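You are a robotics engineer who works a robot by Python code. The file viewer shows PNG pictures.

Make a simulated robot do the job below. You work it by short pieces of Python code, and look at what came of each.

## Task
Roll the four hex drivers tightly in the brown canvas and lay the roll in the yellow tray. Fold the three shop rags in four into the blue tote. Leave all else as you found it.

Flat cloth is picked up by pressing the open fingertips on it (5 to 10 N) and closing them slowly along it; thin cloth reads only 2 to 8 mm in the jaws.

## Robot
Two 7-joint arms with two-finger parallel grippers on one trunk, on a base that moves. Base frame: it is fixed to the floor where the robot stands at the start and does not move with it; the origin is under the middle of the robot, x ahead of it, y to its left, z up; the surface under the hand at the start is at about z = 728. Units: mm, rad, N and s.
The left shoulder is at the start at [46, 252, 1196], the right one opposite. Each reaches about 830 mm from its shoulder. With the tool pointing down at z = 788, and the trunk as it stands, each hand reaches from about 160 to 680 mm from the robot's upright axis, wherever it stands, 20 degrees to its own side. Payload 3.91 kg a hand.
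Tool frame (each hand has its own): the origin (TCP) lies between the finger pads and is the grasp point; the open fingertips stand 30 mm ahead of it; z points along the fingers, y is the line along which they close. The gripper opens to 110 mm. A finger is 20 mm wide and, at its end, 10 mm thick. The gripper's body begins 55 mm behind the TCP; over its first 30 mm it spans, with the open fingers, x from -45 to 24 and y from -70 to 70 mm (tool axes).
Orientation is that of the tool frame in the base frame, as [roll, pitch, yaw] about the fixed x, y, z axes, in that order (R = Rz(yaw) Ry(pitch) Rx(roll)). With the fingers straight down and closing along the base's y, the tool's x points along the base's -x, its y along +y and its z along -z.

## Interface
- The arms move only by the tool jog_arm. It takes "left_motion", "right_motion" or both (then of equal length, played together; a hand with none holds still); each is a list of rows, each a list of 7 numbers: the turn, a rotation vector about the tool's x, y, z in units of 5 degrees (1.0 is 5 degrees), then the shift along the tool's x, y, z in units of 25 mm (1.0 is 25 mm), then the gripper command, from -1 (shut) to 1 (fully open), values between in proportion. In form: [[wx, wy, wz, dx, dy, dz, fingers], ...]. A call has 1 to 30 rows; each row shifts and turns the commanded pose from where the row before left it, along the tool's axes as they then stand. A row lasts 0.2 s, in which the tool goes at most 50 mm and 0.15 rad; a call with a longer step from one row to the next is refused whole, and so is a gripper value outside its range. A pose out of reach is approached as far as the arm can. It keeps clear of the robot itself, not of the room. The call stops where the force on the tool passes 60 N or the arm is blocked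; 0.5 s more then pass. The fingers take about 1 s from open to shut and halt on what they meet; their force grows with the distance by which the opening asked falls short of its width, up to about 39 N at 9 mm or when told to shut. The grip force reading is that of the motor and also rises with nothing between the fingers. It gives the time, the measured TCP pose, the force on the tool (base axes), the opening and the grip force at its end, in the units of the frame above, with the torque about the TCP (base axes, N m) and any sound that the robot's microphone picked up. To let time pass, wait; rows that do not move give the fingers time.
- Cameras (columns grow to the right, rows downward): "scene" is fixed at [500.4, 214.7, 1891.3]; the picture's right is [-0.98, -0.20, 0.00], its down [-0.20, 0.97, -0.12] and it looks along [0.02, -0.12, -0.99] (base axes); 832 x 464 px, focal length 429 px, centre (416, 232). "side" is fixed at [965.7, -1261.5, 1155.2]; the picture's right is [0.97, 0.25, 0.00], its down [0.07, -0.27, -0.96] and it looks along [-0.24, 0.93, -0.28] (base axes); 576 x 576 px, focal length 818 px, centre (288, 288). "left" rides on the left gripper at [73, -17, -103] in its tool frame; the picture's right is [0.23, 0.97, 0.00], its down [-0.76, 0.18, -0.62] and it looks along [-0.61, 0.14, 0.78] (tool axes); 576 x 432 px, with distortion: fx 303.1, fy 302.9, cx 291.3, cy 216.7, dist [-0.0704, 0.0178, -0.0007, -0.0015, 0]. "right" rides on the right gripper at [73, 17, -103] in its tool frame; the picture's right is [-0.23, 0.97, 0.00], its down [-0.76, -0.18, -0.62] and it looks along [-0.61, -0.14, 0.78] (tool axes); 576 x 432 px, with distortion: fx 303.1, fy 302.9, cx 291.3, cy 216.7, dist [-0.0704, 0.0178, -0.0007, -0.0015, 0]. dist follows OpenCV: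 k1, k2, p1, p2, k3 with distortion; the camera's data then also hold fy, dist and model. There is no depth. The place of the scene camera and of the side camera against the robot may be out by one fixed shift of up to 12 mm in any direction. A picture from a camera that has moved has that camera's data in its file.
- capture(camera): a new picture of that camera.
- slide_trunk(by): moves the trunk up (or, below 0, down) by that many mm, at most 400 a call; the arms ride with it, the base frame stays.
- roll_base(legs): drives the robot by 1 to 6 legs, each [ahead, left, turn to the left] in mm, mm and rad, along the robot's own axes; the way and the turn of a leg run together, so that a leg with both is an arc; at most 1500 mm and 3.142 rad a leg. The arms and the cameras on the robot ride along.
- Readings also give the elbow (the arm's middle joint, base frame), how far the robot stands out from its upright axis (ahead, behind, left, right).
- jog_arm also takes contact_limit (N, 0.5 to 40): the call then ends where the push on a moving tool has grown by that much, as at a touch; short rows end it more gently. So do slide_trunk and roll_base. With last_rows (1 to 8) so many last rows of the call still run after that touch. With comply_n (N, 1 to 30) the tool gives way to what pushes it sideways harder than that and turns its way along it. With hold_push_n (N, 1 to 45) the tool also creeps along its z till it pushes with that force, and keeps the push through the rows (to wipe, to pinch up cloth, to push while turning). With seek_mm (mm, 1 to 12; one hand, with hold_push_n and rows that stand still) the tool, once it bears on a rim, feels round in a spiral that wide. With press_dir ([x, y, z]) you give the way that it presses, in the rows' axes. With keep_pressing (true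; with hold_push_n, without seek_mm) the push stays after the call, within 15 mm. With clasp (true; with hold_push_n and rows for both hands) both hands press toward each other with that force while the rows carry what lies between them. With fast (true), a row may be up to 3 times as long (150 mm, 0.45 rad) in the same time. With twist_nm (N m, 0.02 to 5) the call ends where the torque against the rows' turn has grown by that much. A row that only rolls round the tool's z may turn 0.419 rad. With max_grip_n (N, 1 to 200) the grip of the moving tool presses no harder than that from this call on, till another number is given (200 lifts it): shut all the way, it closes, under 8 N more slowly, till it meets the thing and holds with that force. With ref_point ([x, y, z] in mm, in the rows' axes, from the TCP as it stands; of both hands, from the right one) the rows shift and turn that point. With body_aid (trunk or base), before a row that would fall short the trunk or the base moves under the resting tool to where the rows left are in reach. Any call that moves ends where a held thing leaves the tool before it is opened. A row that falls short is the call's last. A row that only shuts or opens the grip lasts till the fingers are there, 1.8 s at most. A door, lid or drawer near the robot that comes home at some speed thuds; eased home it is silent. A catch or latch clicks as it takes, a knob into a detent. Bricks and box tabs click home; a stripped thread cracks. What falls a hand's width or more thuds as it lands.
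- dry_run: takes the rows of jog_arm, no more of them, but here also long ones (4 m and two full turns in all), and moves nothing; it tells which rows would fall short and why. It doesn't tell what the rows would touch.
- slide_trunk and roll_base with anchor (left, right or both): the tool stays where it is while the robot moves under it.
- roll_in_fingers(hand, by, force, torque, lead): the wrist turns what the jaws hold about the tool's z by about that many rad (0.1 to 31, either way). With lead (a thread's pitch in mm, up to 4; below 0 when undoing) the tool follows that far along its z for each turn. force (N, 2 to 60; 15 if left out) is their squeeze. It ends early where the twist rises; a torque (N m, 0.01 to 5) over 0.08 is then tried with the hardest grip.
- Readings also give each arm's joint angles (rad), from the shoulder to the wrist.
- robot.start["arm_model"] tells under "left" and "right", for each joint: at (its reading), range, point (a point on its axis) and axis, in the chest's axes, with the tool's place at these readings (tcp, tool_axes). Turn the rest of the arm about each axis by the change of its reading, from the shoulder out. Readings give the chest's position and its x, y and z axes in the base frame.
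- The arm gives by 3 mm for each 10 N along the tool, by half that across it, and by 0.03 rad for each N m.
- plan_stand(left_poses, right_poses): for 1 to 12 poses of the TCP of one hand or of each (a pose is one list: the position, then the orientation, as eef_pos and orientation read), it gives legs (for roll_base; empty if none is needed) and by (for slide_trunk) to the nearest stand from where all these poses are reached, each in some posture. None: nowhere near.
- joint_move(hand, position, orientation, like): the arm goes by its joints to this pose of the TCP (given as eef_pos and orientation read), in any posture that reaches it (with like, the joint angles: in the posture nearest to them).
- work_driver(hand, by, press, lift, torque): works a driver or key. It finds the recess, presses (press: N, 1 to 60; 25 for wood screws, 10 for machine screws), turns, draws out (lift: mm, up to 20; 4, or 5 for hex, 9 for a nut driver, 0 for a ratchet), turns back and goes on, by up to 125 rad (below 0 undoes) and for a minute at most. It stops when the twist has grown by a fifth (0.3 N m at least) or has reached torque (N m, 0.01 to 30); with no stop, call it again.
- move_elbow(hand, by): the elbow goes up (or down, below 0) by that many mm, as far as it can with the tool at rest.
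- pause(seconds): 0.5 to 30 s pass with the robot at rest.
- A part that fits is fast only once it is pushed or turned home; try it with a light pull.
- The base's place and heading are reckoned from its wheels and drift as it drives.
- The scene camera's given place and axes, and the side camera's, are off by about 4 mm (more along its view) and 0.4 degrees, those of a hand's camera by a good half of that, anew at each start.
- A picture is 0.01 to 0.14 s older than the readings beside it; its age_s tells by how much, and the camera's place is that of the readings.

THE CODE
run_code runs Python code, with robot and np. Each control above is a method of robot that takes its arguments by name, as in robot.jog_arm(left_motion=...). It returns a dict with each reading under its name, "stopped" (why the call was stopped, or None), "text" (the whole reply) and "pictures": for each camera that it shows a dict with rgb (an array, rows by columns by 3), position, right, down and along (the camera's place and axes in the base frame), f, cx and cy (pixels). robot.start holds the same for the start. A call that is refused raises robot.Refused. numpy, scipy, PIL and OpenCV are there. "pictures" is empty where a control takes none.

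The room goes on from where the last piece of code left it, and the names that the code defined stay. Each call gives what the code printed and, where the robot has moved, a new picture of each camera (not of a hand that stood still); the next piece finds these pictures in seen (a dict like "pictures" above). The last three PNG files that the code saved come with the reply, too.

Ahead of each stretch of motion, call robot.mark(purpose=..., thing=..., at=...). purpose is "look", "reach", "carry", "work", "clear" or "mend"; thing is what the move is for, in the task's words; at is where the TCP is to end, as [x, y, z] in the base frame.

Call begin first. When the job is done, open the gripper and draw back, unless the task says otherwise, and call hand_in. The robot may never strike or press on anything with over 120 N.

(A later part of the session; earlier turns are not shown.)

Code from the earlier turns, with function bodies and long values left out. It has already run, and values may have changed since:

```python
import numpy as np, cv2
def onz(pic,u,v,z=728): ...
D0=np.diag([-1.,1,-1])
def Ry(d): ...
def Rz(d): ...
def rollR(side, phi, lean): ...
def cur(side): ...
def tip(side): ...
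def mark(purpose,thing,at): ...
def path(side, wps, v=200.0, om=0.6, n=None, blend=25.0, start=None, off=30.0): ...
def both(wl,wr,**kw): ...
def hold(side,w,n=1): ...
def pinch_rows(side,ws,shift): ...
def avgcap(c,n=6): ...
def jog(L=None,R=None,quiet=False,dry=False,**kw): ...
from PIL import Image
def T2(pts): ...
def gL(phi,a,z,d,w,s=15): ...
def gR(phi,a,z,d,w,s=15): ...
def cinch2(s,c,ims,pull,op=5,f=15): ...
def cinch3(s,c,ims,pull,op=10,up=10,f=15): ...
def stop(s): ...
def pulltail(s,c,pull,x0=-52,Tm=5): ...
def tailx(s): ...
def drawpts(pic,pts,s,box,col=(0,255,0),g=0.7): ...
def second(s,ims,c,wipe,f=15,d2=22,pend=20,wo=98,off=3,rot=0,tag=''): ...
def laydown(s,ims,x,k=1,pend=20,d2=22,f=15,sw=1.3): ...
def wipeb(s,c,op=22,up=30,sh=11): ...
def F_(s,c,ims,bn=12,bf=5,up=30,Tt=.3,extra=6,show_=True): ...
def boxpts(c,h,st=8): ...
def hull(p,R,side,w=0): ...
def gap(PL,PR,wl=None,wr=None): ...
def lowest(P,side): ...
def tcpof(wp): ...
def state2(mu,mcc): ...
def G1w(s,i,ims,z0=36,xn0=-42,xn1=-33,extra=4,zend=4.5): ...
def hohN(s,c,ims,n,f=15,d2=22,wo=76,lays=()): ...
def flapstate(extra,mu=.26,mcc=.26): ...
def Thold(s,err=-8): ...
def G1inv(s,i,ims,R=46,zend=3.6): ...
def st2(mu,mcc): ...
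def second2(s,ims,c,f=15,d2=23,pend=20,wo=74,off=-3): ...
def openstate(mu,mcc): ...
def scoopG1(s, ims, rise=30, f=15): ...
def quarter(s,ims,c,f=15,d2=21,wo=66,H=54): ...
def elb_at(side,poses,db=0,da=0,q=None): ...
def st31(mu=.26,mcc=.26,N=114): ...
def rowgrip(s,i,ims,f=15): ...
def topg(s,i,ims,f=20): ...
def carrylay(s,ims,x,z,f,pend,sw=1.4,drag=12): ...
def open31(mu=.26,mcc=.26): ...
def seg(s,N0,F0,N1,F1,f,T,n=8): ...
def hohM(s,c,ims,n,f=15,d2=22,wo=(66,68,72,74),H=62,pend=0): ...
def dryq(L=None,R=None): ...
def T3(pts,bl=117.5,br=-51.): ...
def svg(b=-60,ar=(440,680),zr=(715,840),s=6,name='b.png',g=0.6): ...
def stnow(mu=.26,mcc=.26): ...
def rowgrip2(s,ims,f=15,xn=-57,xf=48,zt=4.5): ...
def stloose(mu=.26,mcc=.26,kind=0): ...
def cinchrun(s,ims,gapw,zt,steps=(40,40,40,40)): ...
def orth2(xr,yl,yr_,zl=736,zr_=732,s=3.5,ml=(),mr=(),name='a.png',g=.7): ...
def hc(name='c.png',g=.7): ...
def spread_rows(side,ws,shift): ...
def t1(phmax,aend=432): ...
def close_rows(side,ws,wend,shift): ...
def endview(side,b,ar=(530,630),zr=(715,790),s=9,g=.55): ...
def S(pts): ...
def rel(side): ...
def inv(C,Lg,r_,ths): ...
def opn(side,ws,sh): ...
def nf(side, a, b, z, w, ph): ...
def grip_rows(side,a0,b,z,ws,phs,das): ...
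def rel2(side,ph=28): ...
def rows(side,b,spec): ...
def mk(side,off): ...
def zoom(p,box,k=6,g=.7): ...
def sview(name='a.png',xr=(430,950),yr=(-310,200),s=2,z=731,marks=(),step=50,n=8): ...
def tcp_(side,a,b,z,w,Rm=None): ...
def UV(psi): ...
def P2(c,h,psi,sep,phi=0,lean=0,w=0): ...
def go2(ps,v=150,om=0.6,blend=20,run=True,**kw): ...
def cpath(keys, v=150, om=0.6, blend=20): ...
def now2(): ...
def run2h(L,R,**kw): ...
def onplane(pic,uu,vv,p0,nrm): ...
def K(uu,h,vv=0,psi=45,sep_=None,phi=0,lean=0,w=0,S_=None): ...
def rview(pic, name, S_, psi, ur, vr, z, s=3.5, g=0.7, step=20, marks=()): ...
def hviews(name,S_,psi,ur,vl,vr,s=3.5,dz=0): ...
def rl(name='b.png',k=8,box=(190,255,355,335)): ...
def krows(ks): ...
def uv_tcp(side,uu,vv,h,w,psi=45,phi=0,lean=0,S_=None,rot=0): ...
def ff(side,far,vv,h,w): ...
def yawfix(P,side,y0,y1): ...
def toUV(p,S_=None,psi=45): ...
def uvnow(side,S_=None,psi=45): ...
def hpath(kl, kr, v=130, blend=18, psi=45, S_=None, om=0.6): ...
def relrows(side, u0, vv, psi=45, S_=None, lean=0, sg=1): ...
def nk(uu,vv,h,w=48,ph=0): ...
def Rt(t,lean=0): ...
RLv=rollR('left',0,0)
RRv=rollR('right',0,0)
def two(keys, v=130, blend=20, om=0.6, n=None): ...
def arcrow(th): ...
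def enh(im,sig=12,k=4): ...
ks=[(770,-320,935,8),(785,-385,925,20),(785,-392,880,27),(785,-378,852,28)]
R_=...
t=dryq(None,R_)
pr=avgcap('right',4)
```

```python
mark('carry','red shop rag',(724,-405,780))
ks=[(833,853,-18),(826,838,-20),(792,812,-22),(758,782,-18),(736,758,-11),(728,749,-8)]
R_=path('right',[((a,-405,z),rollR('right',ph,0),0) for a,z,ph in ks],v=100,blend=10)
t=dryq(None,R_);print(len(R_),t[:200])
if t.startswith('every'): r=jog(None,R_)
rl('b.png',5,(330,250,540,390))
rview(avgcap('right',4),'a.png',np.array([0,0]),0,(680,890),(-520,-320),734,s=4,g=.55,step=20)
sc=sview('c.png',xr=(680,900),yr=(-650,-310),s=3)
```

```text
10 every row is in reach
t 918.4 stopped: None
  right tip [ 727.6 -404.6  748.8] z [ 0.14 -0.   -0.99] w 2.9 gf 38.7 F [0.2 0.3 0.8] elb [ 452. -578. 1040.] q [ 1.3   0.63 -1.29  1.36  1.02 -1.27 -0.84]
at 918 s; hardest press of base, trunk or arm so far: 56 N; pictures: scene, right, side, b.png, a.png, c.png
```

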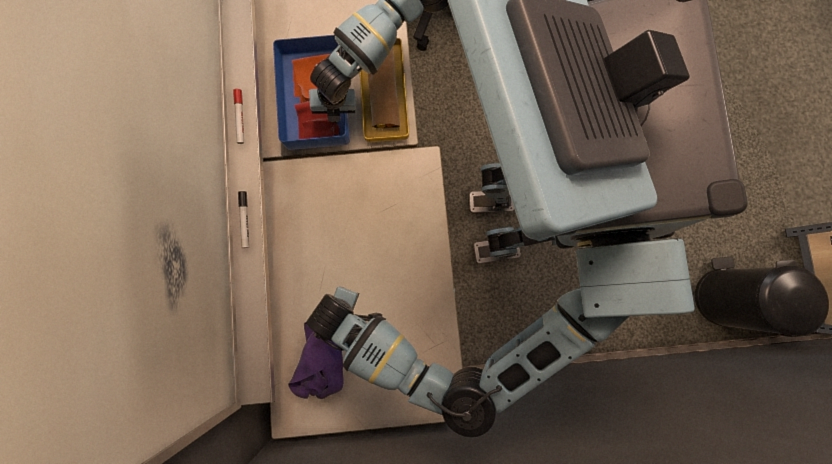

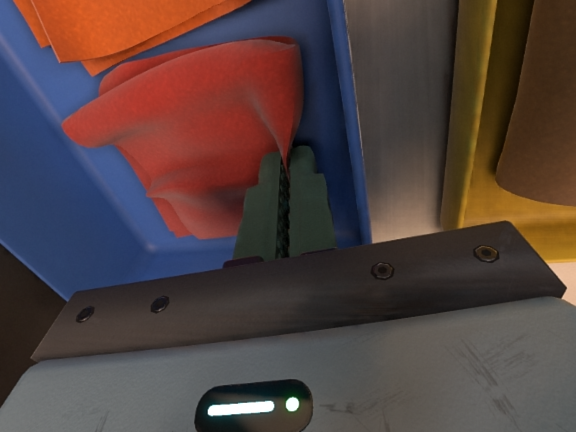

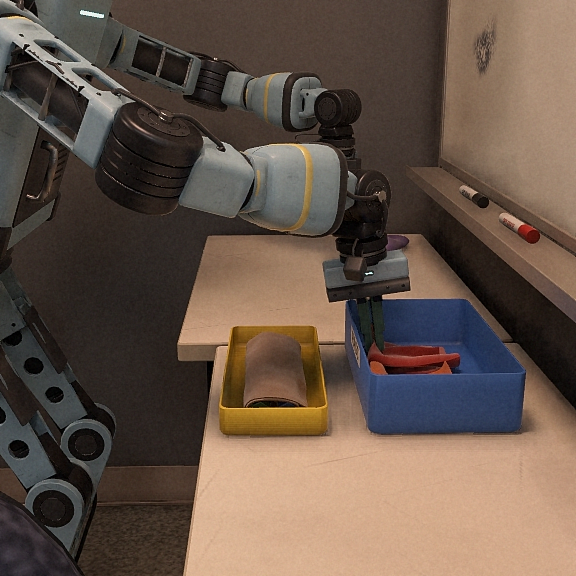

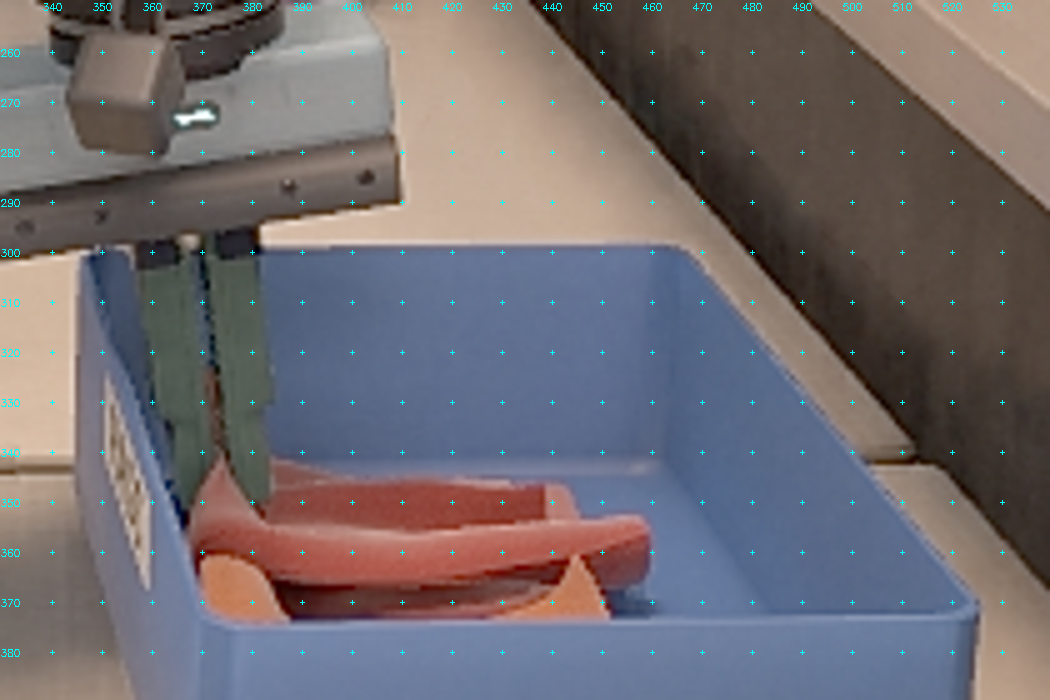

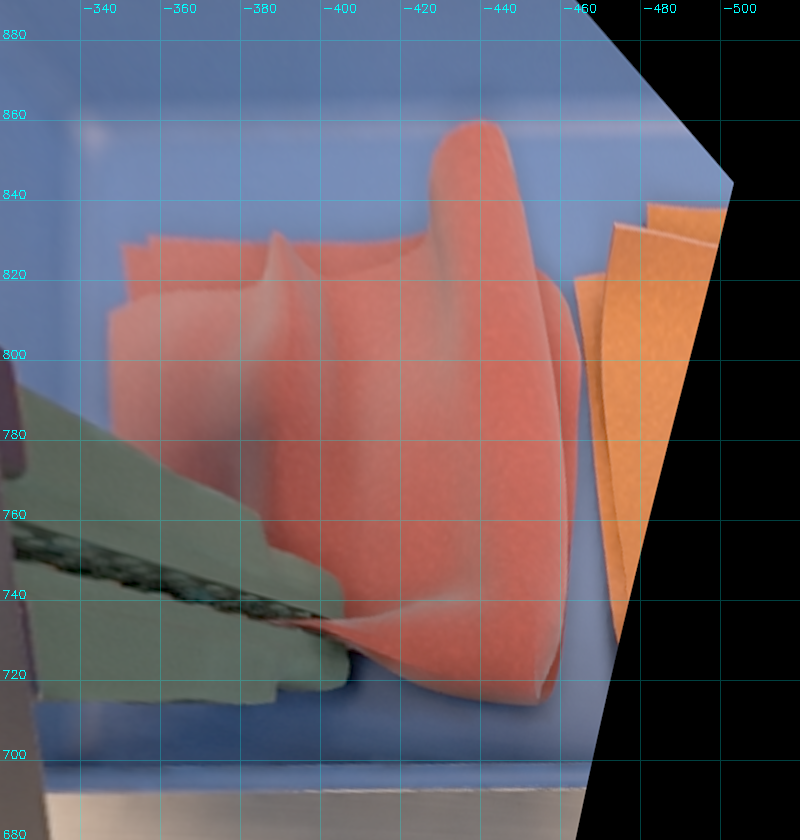

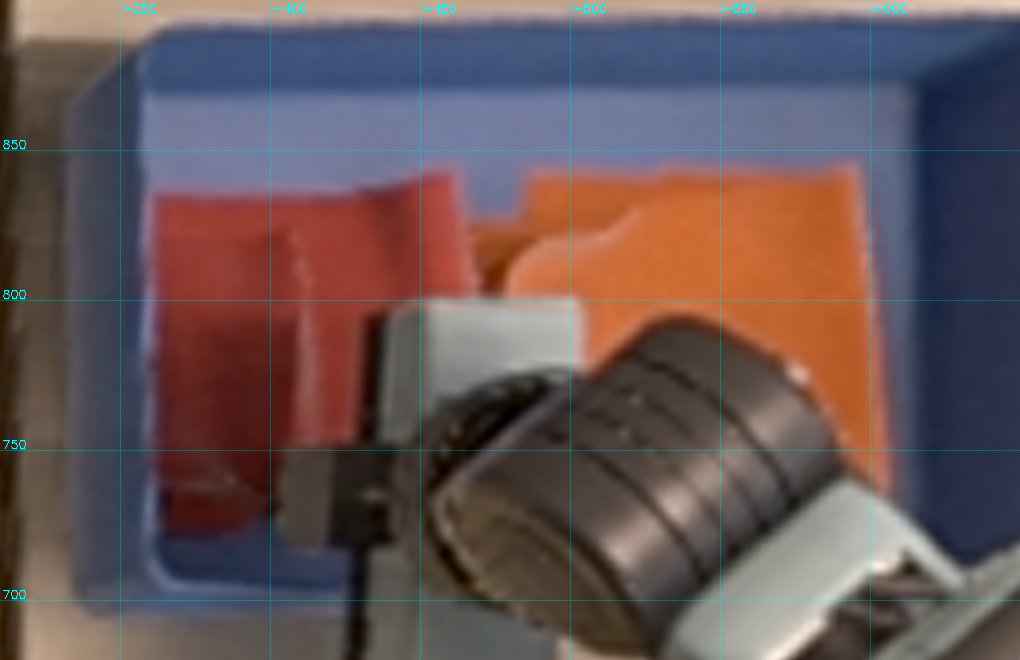

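```python
mark('clear','red shop rag',(690,-300,880))
Rr=rollR('right',-8,0)
R_=[tcp_('right',727,-405,743,0,Rr),tcp_('right',730,-405,742,11,Rr),tcp_('right',733,-405,742,20,Rr),tcp_('right',733,-405,742,20,Rr)]
r=jog(None,R_,quiet=True)
R_=path('right',[((731,-405,775),Rr,20),((727,-400,835),Rr,20),((660,-260,850),RRv,0)],v=170,blend=20)
t=dryq(None,R_);print(len(R_),t[:200])
if t.startswith('every'): r=jog(None,R_)
sc=sview('c.png',xr=(680,900),yr=(-650,-310),s=3)
pl=avgcap('left',16)
Image.fromarray(zoom(pl,(310,95,576,265),4,.5)).save('a.png')
rl('b.png',5,(330,215,540,390))
```

```text
9 every row is in reach
t 921.5 stopped: None
  right tip [ 659.9 -259.9  850.3] z [ 0. -0. -1.] w 0.0 gf 29.4 F [0.2 0.4 0.8] elb [ 496. -521. 1062.] q [ 1.45  0.44 -1.3   1.62  1.14 -1.64 -0.47]
at 922 s; hardest press of base, trunk or arm so far: 56 N; pictures: scene, right, side, c.png, a.png, b.png
```

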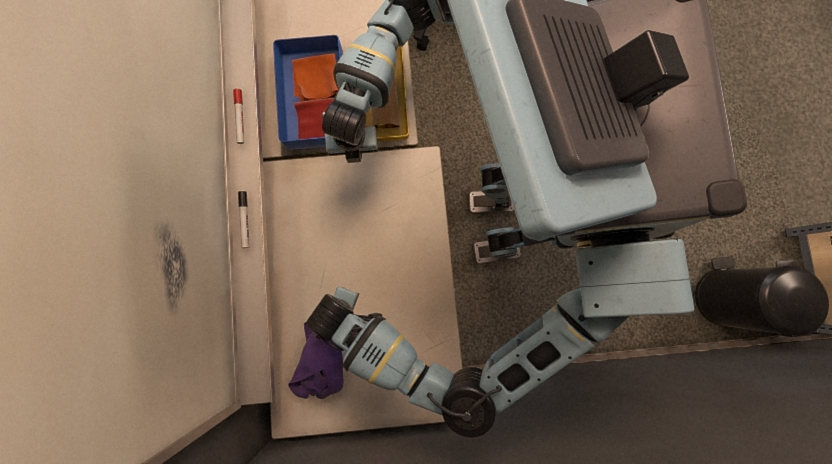

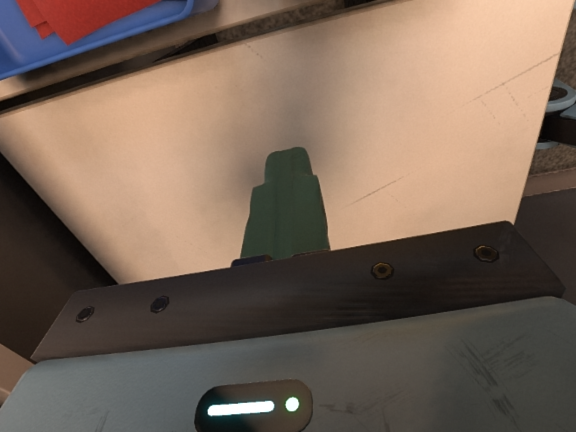

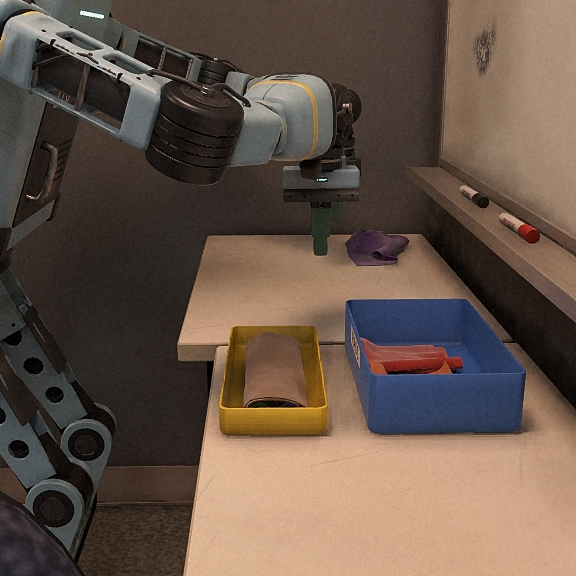

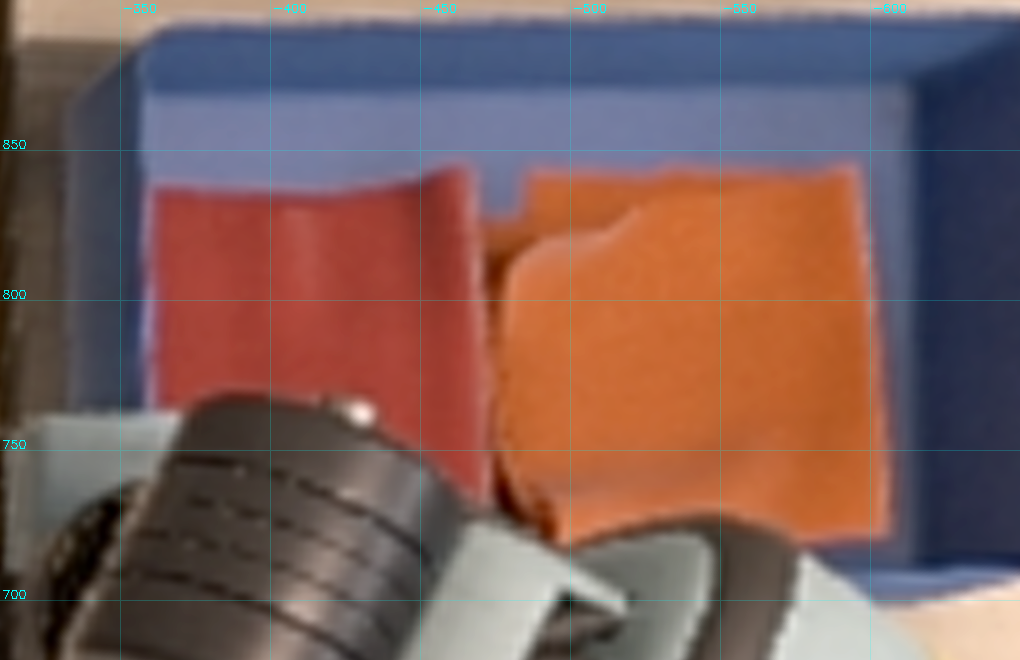

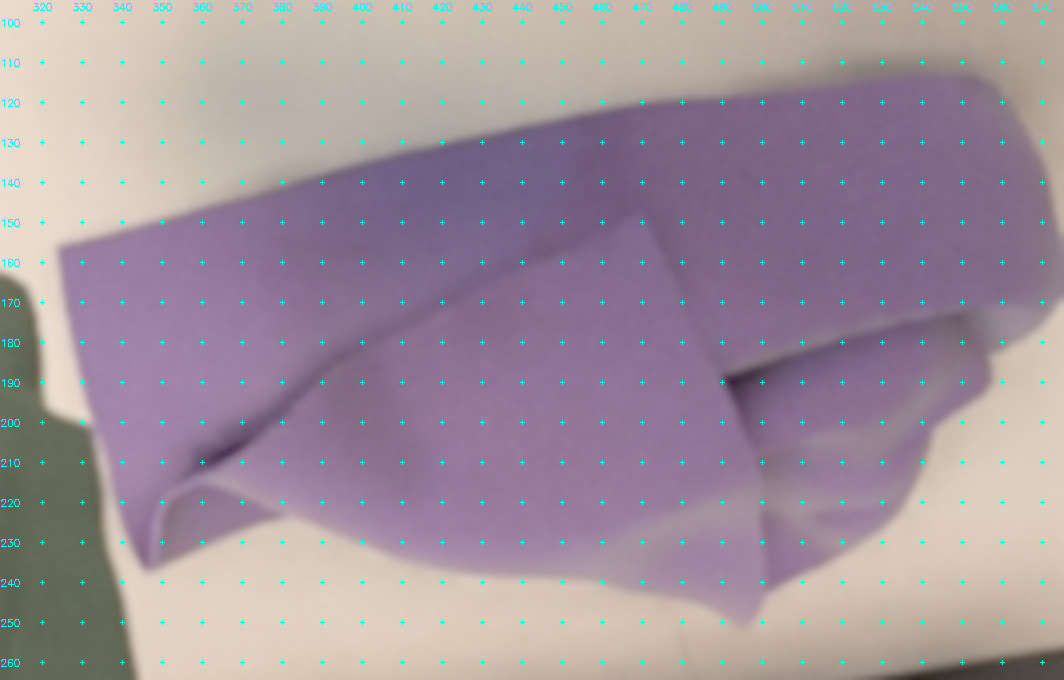

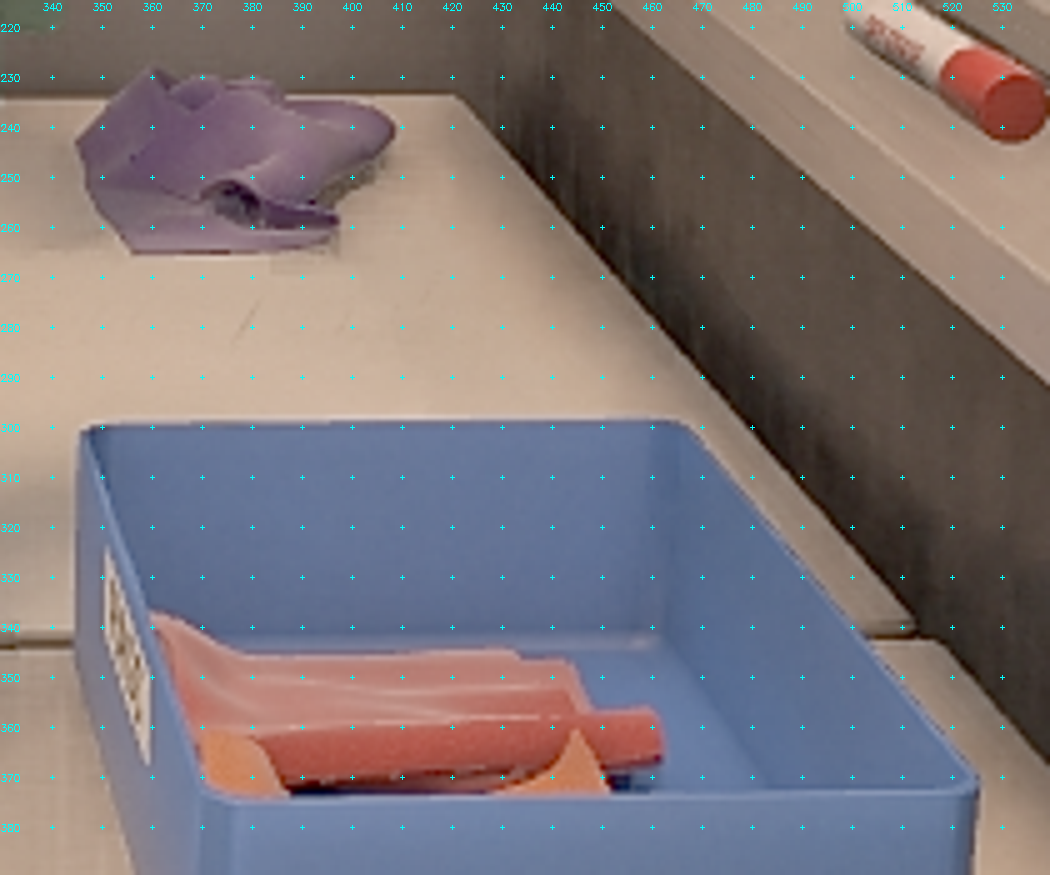

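```python
mark('reach','purple shop rag',(770,151,767))
Rp=Rz(-40)@D0
L_=path('left',[((765,148,775),Rp,0),((770,151,738),Rp,0)],v=120,blend=12)
R_=path('right',[((620,-340,850),RRv,42)],n=len(L_))
r=run2h(L_,R_)
r=jog(hold('left',0,5),hold_push_n=4)
Image.fromarray(zoom(avgcap('left',8),(250,30,576,270),3,.5)).save('a.png')
```

```text
6 every row is in reach gap 277.0
t 923.1 stopped: None
  left tip [770.  151.1 737.7] z [ 0.  0. -1.] w 0.0 gf 28.3 F [0.8 0.6 0.3] elb [ 486.  228. 1052.] q [ 1.41  0.48 -1.3   0.86  1.21 -1.29 -0.34]
  right tip [ 619.  -339.6  849.4] z [-0.01  0.01 -1.  ] w 42.1 gf 0.1 F [-0.1  0.4  0.4] elb [ 452. -600. 1064.] q [ 1.38  0.71 -1.26  1.86  1.17 -1.62 -0.48]
t 924.3 stopped: None
  left tip [770.  151.6 731.9] z [ 0.  0. -1.] w 0.0 gf 28.4 F [0.  0.5 4.2] elb [ 487.  225. 1050.] q [ 1.4   0.47 -1.3   0.83  1.21 -1.28 -0.35]
at 924 s; hardest press of base, trunk or arm so far: 56 N; pictures: scene, right, left, side, a.png
```

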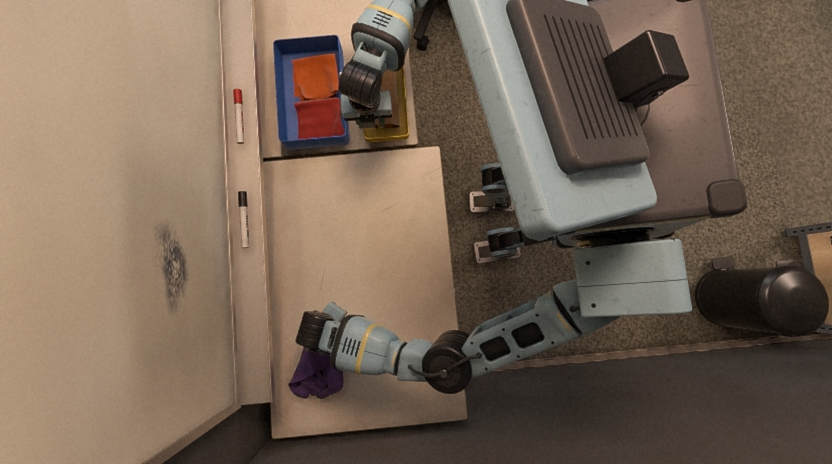

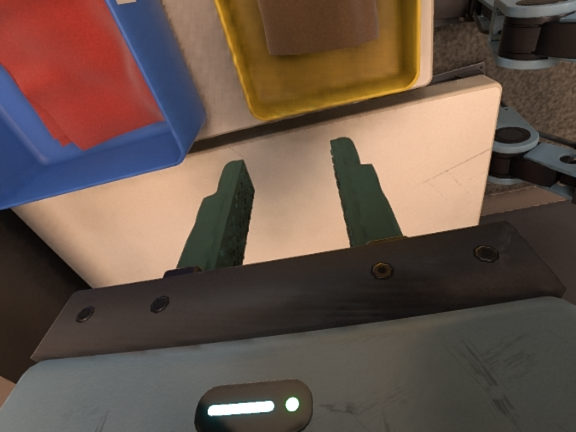

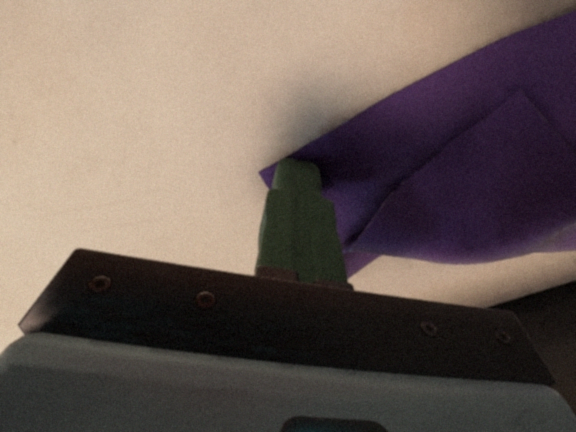

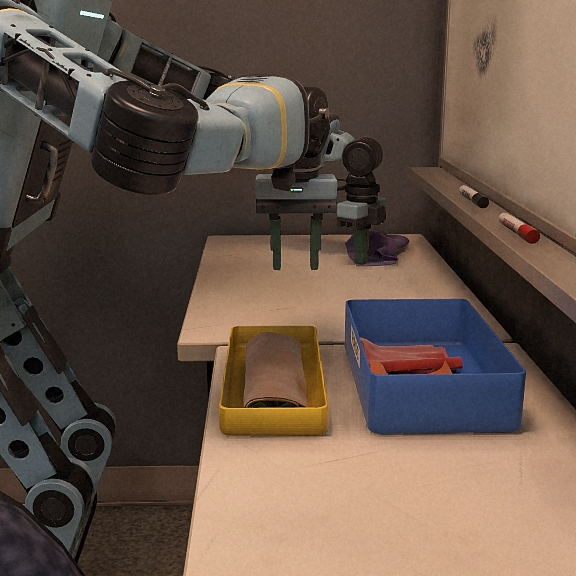

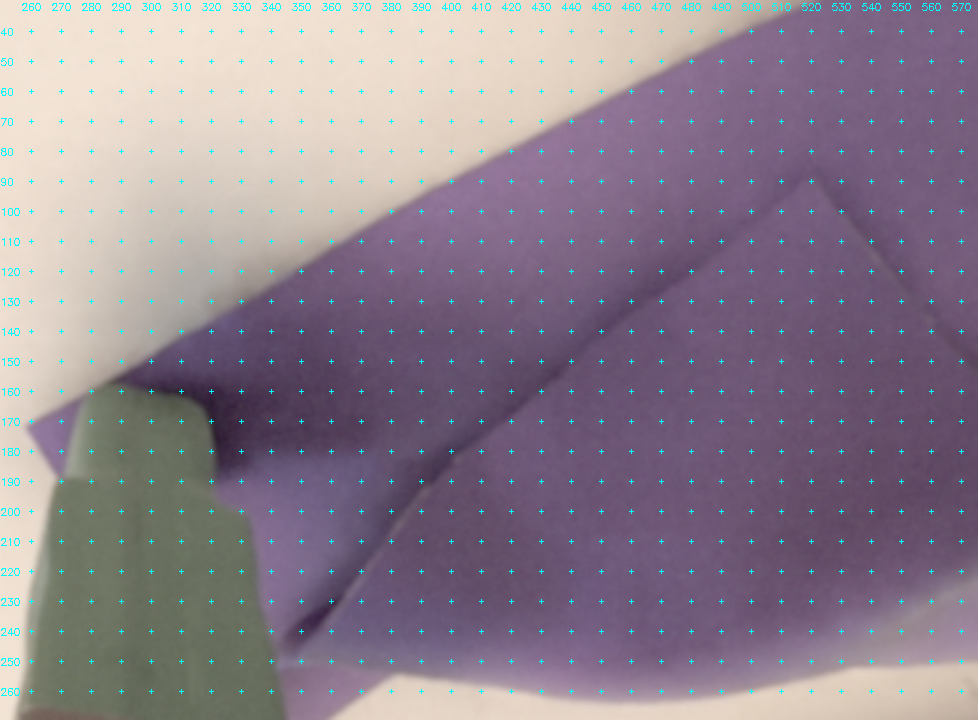

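```python
mark('carry','purple shop rag',(590,-150,763))
p=tip('left')
L_=path('left',[((590,-150,p[2]+1.5),cur('left')[1],0)],v=100)
t=dryq(L_);print(len(L_),t[:100])
if t.startswith('every'): r=jog(L_,hold_push_n=4)
rl('b.png',7,(240,240,390,325))
Image.fromarray(zoom(avgcap('left',8),(250,0,576,270),3,.5)).save('a.png')
```

```text
19 every row is in reach
t 928.6 stopped: None
  left tip [ 590.9 -150.7  733.6] z [ 0.  0. -1.] w 0.0 gf 28.0 F [1.1 1.7 4.5] elb [472. 131. 986.] q [ 1.22  0.18 -1.4   1.48  0.88 -1.53  0.55]
at 929 s; hardest press of base, trunk or arm so far: 56 N; pictures: scene, left, side, b.png, a.png
```

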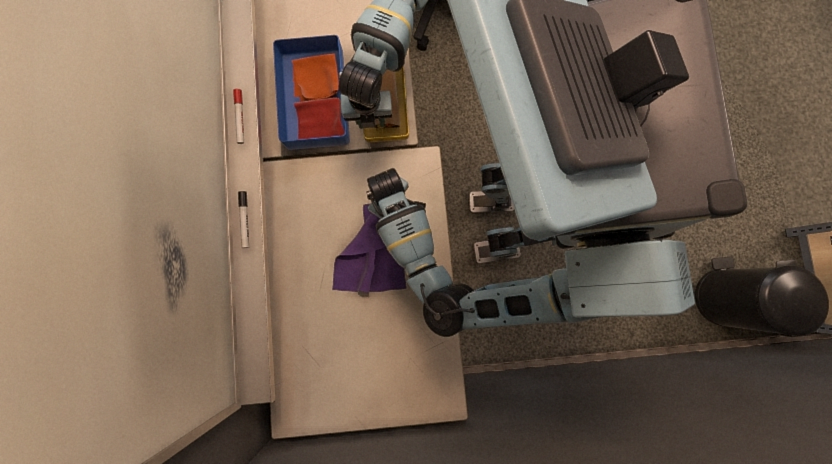

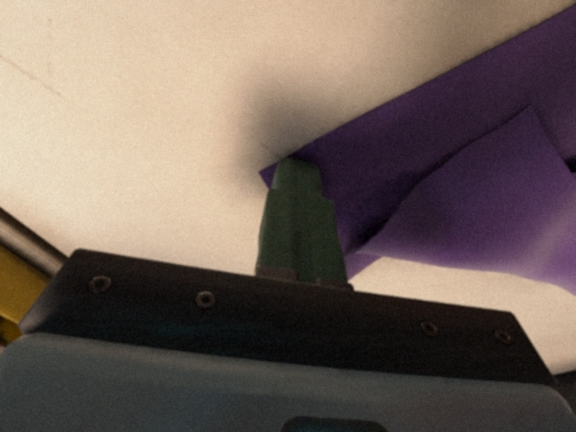

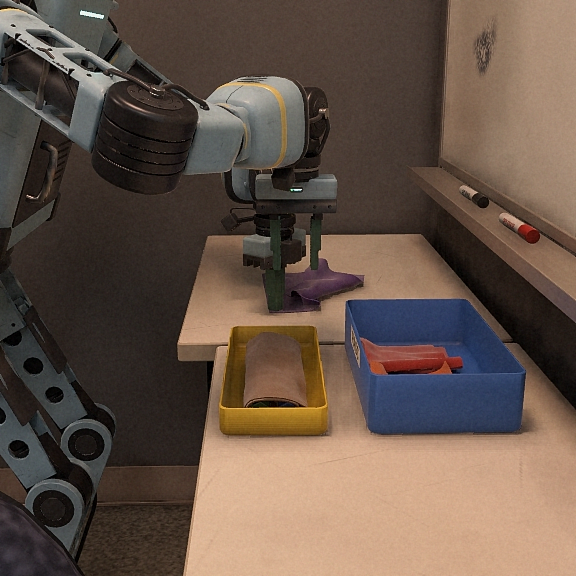

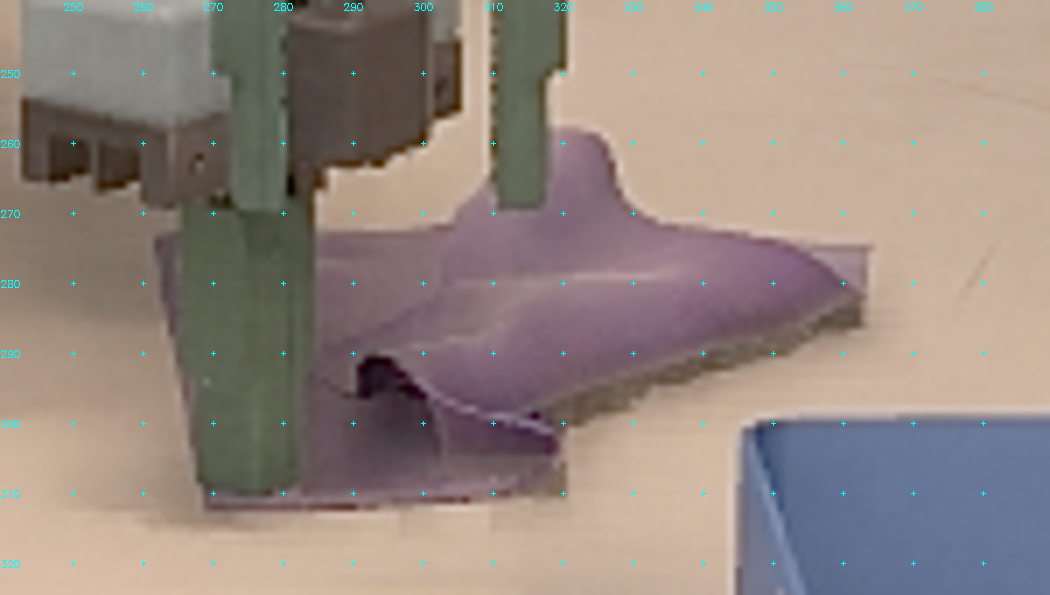

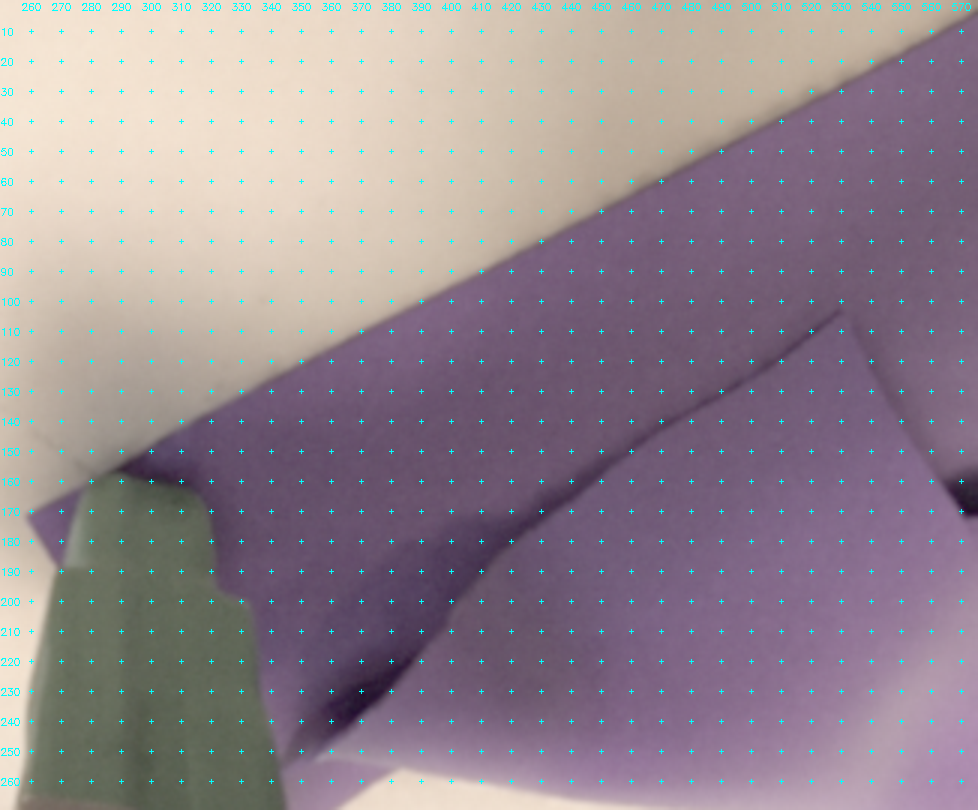

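```python
sc=sview('a.png',xr=(520,820),yr=(-200,130),s=3.5,step=20,n=16)
```

```text
at 929 s; hardest press of base, trunk or arm so far: 56 N; pictures: a.png
```

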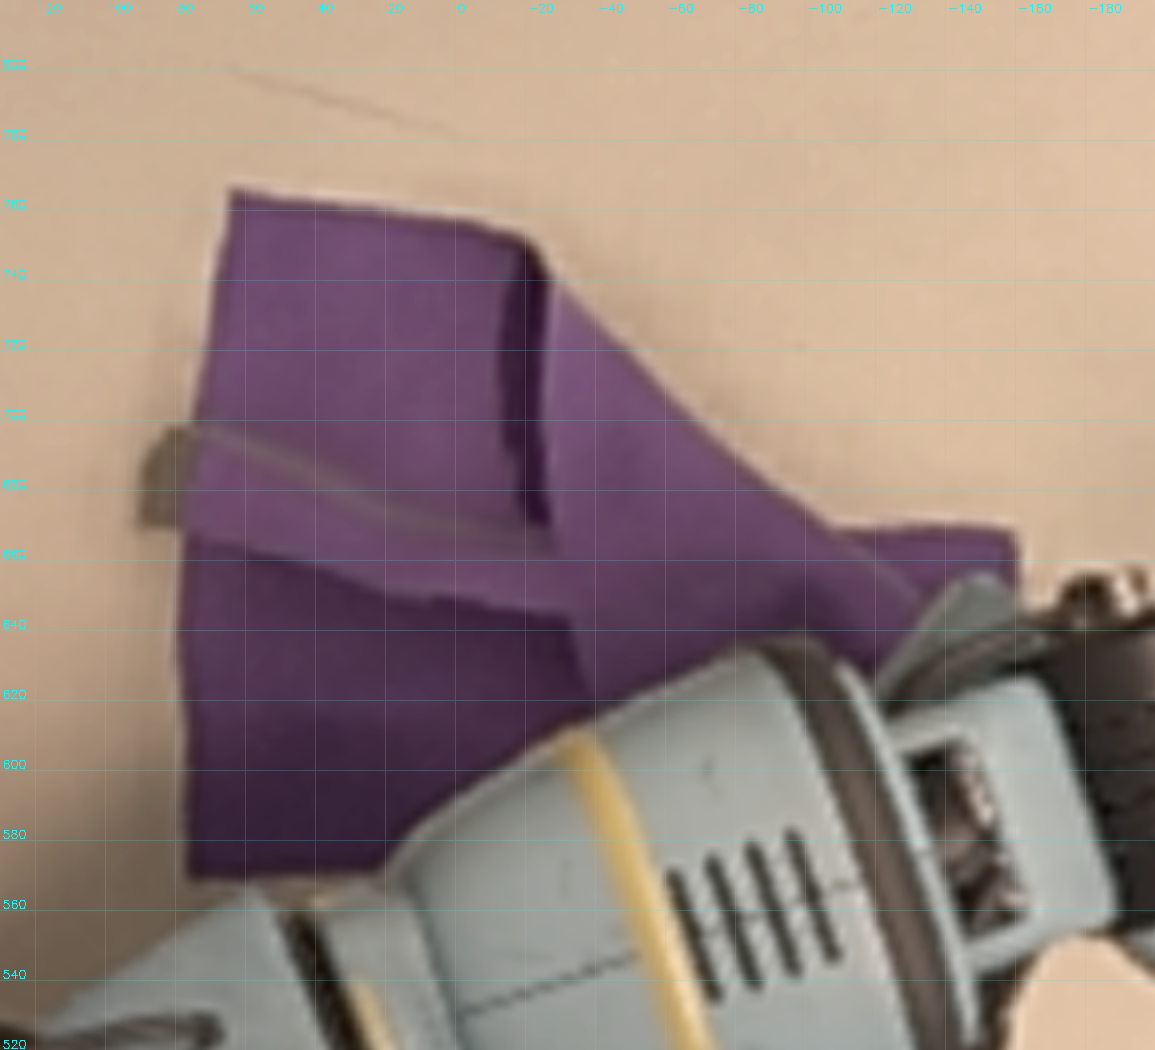

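```python
pl=avgcap('left',4);print('A told left',onz(pl,258,171,733).round(1))
p=tip('left')
wl=[(p+[-3,3,30],cur('left')[1],0),((595,0,775),Rz(-75)@D0,42),((605,56,765),RLv,42),((605,56,752),RLv,42)]
wr=[((612,-300,830),RRv,40),((610,-175,775),RRv,40),((609,-152,762),RRv,40),((609,-152,750),RRv,40)]
L_,R_=both(wl,wr,v=150,blend=15)
mark('reach','purple shop rag',(609,-152,780))
r=run2h(L_,R_)
A=rview(avgcap('left',6),None,np.array([0,0]),0,(550,720),(-20,100),733,s=4.5,g=.55,step=10)
B=rview(avgcap('right',6),None,np.array([0,0]),0,(550,720),(-190,-70),727,s=4.5,g=.55,step=10)
Image.fromarray(np.hstack([A,B])).save('a.png')
sc=sview('c.png',xr=(520,820),yr=(-200,130),s=3,step=20,n=8)
```

```text
A told left [ 580.1 -164.8  733. ]
10 every row is in reach gap 67.0
t 931.1 stopped: None
  left tip [603.2  56.1 749.7] z [ 0.   -0.01 -1.  ] w 42.1 gf 0.1 F [0.8 0.4 0.3] elb [ 431.  303. 1046.] q [ 1.3   0.74 -1.45  1.77  1.06 -1.36 -0.52]
  right tip [ 609.  -153.1  750.5] z [ 0.  0. -1.] w 42.1 gf 0.1 F [0.1 0.3 0.6] elb [ 486. -435. 1005.] q [ 1.29  0.18 -1.42  1.45  0.95 -1.51 -0.33]
at 931 s; hardest press of base, trunk or arm so far: 56 N; pictures: scene, right, left, side, a.png, c.png
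```

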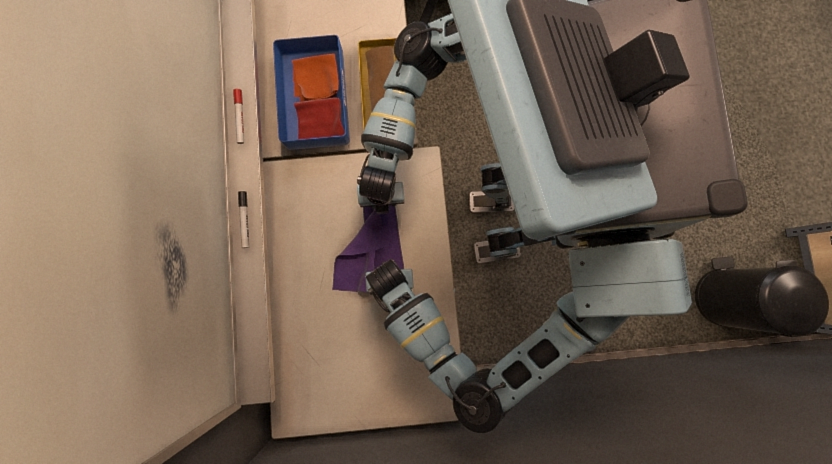

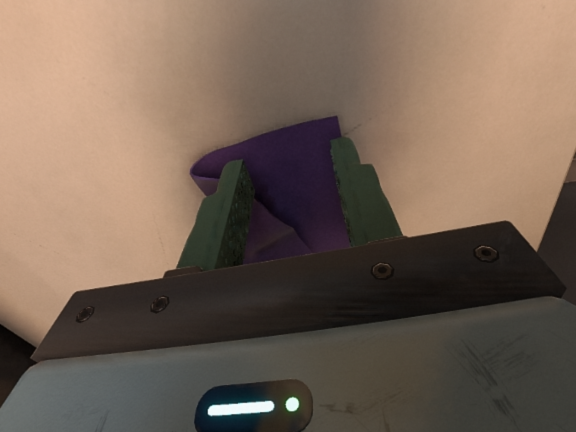

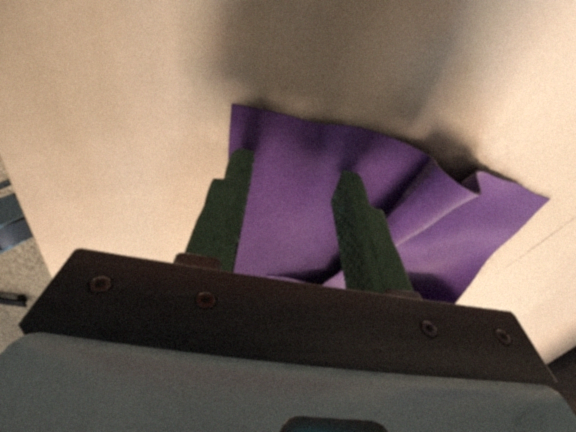

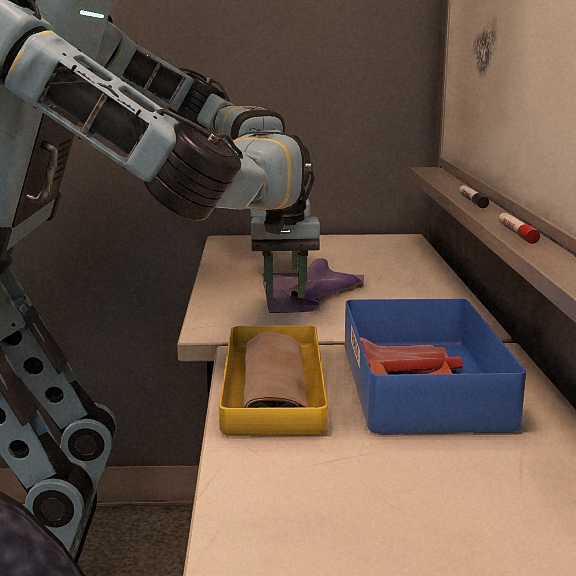

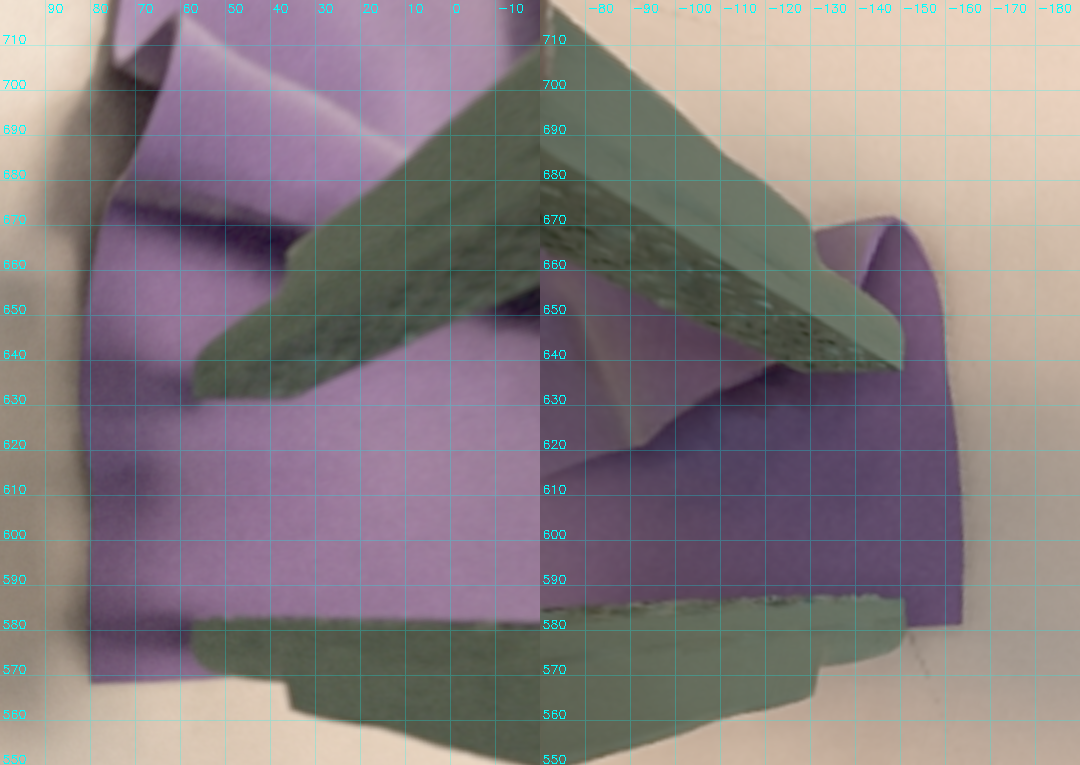

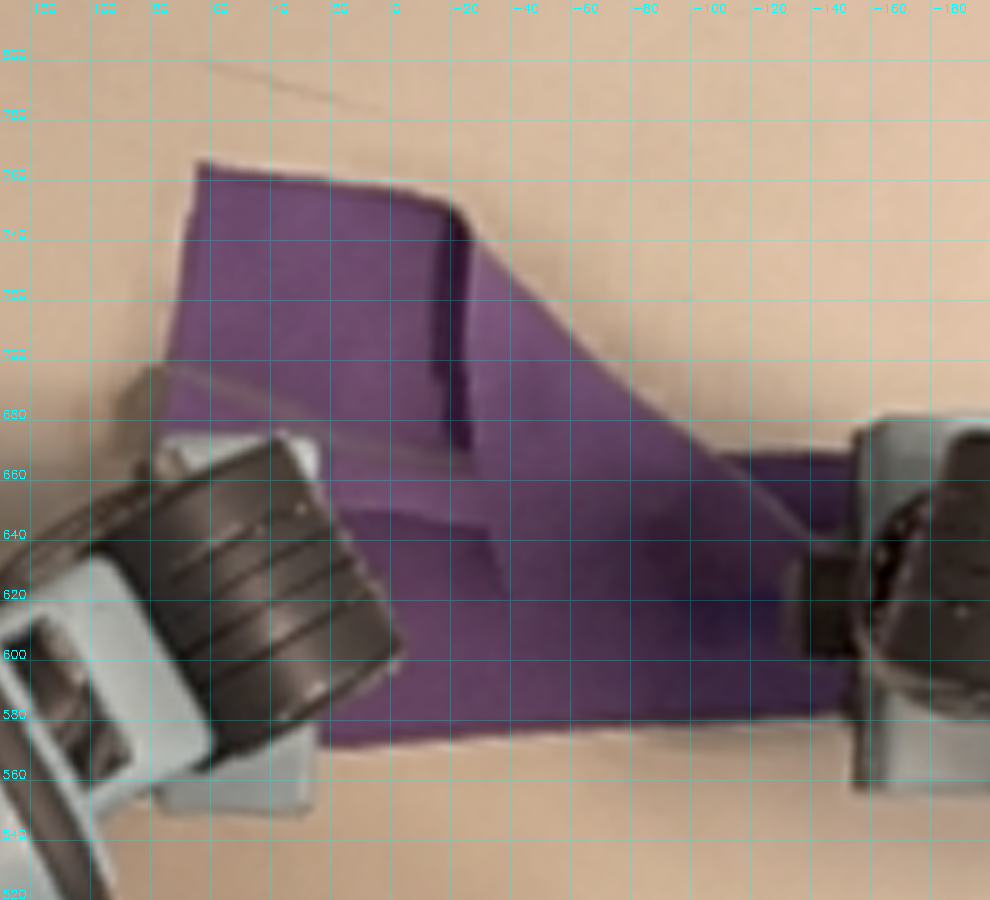

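```python
mark('reach','purple shop rag',(613,-153,757))
L_=path('left',[((602,60,737),RLv,42)],n=2);R_=path('right',[((613,-153,731),RRv,42)],n=2)
r=jog(L_,R_,quiet=True)
ws=[42,42,42,42,38,34,30,26,22,18,14,0,0]
r=jog(pinch_rows('left',ws,(0,0,0)),pinch_rows('right',ws,(0,0,0)),hold_push_n=7,max_grip_n=200)
rl('b.png',7,(240,240,390,325))
```

```text
t 955.4 stopped: None
  left tip [602.1  59.  733. ] z [ 0.  0. -1.] w 3.1 gf 5.1 F [-0.5 -0.1  5.4] elb [ 429.  298. 1038.] q [ 1.27  0.73 -1.45  1.73  1.04 -1.34 -0.53]
  right tip [ 613.  -152.2  727.3] z [ 0.01  0.01 -1.  ] w 2.9 gf 8.5 F [-0.8  0.4  8.7] elb [ 480. -428.  996.] q [ 1.26  0.16 -1.43  1.37  0.92 -1.46 -0.37]
at 955 s; hardest press of base, trunk or arm so far: 56 N; pictures: scene, right, left, side, b.png
```

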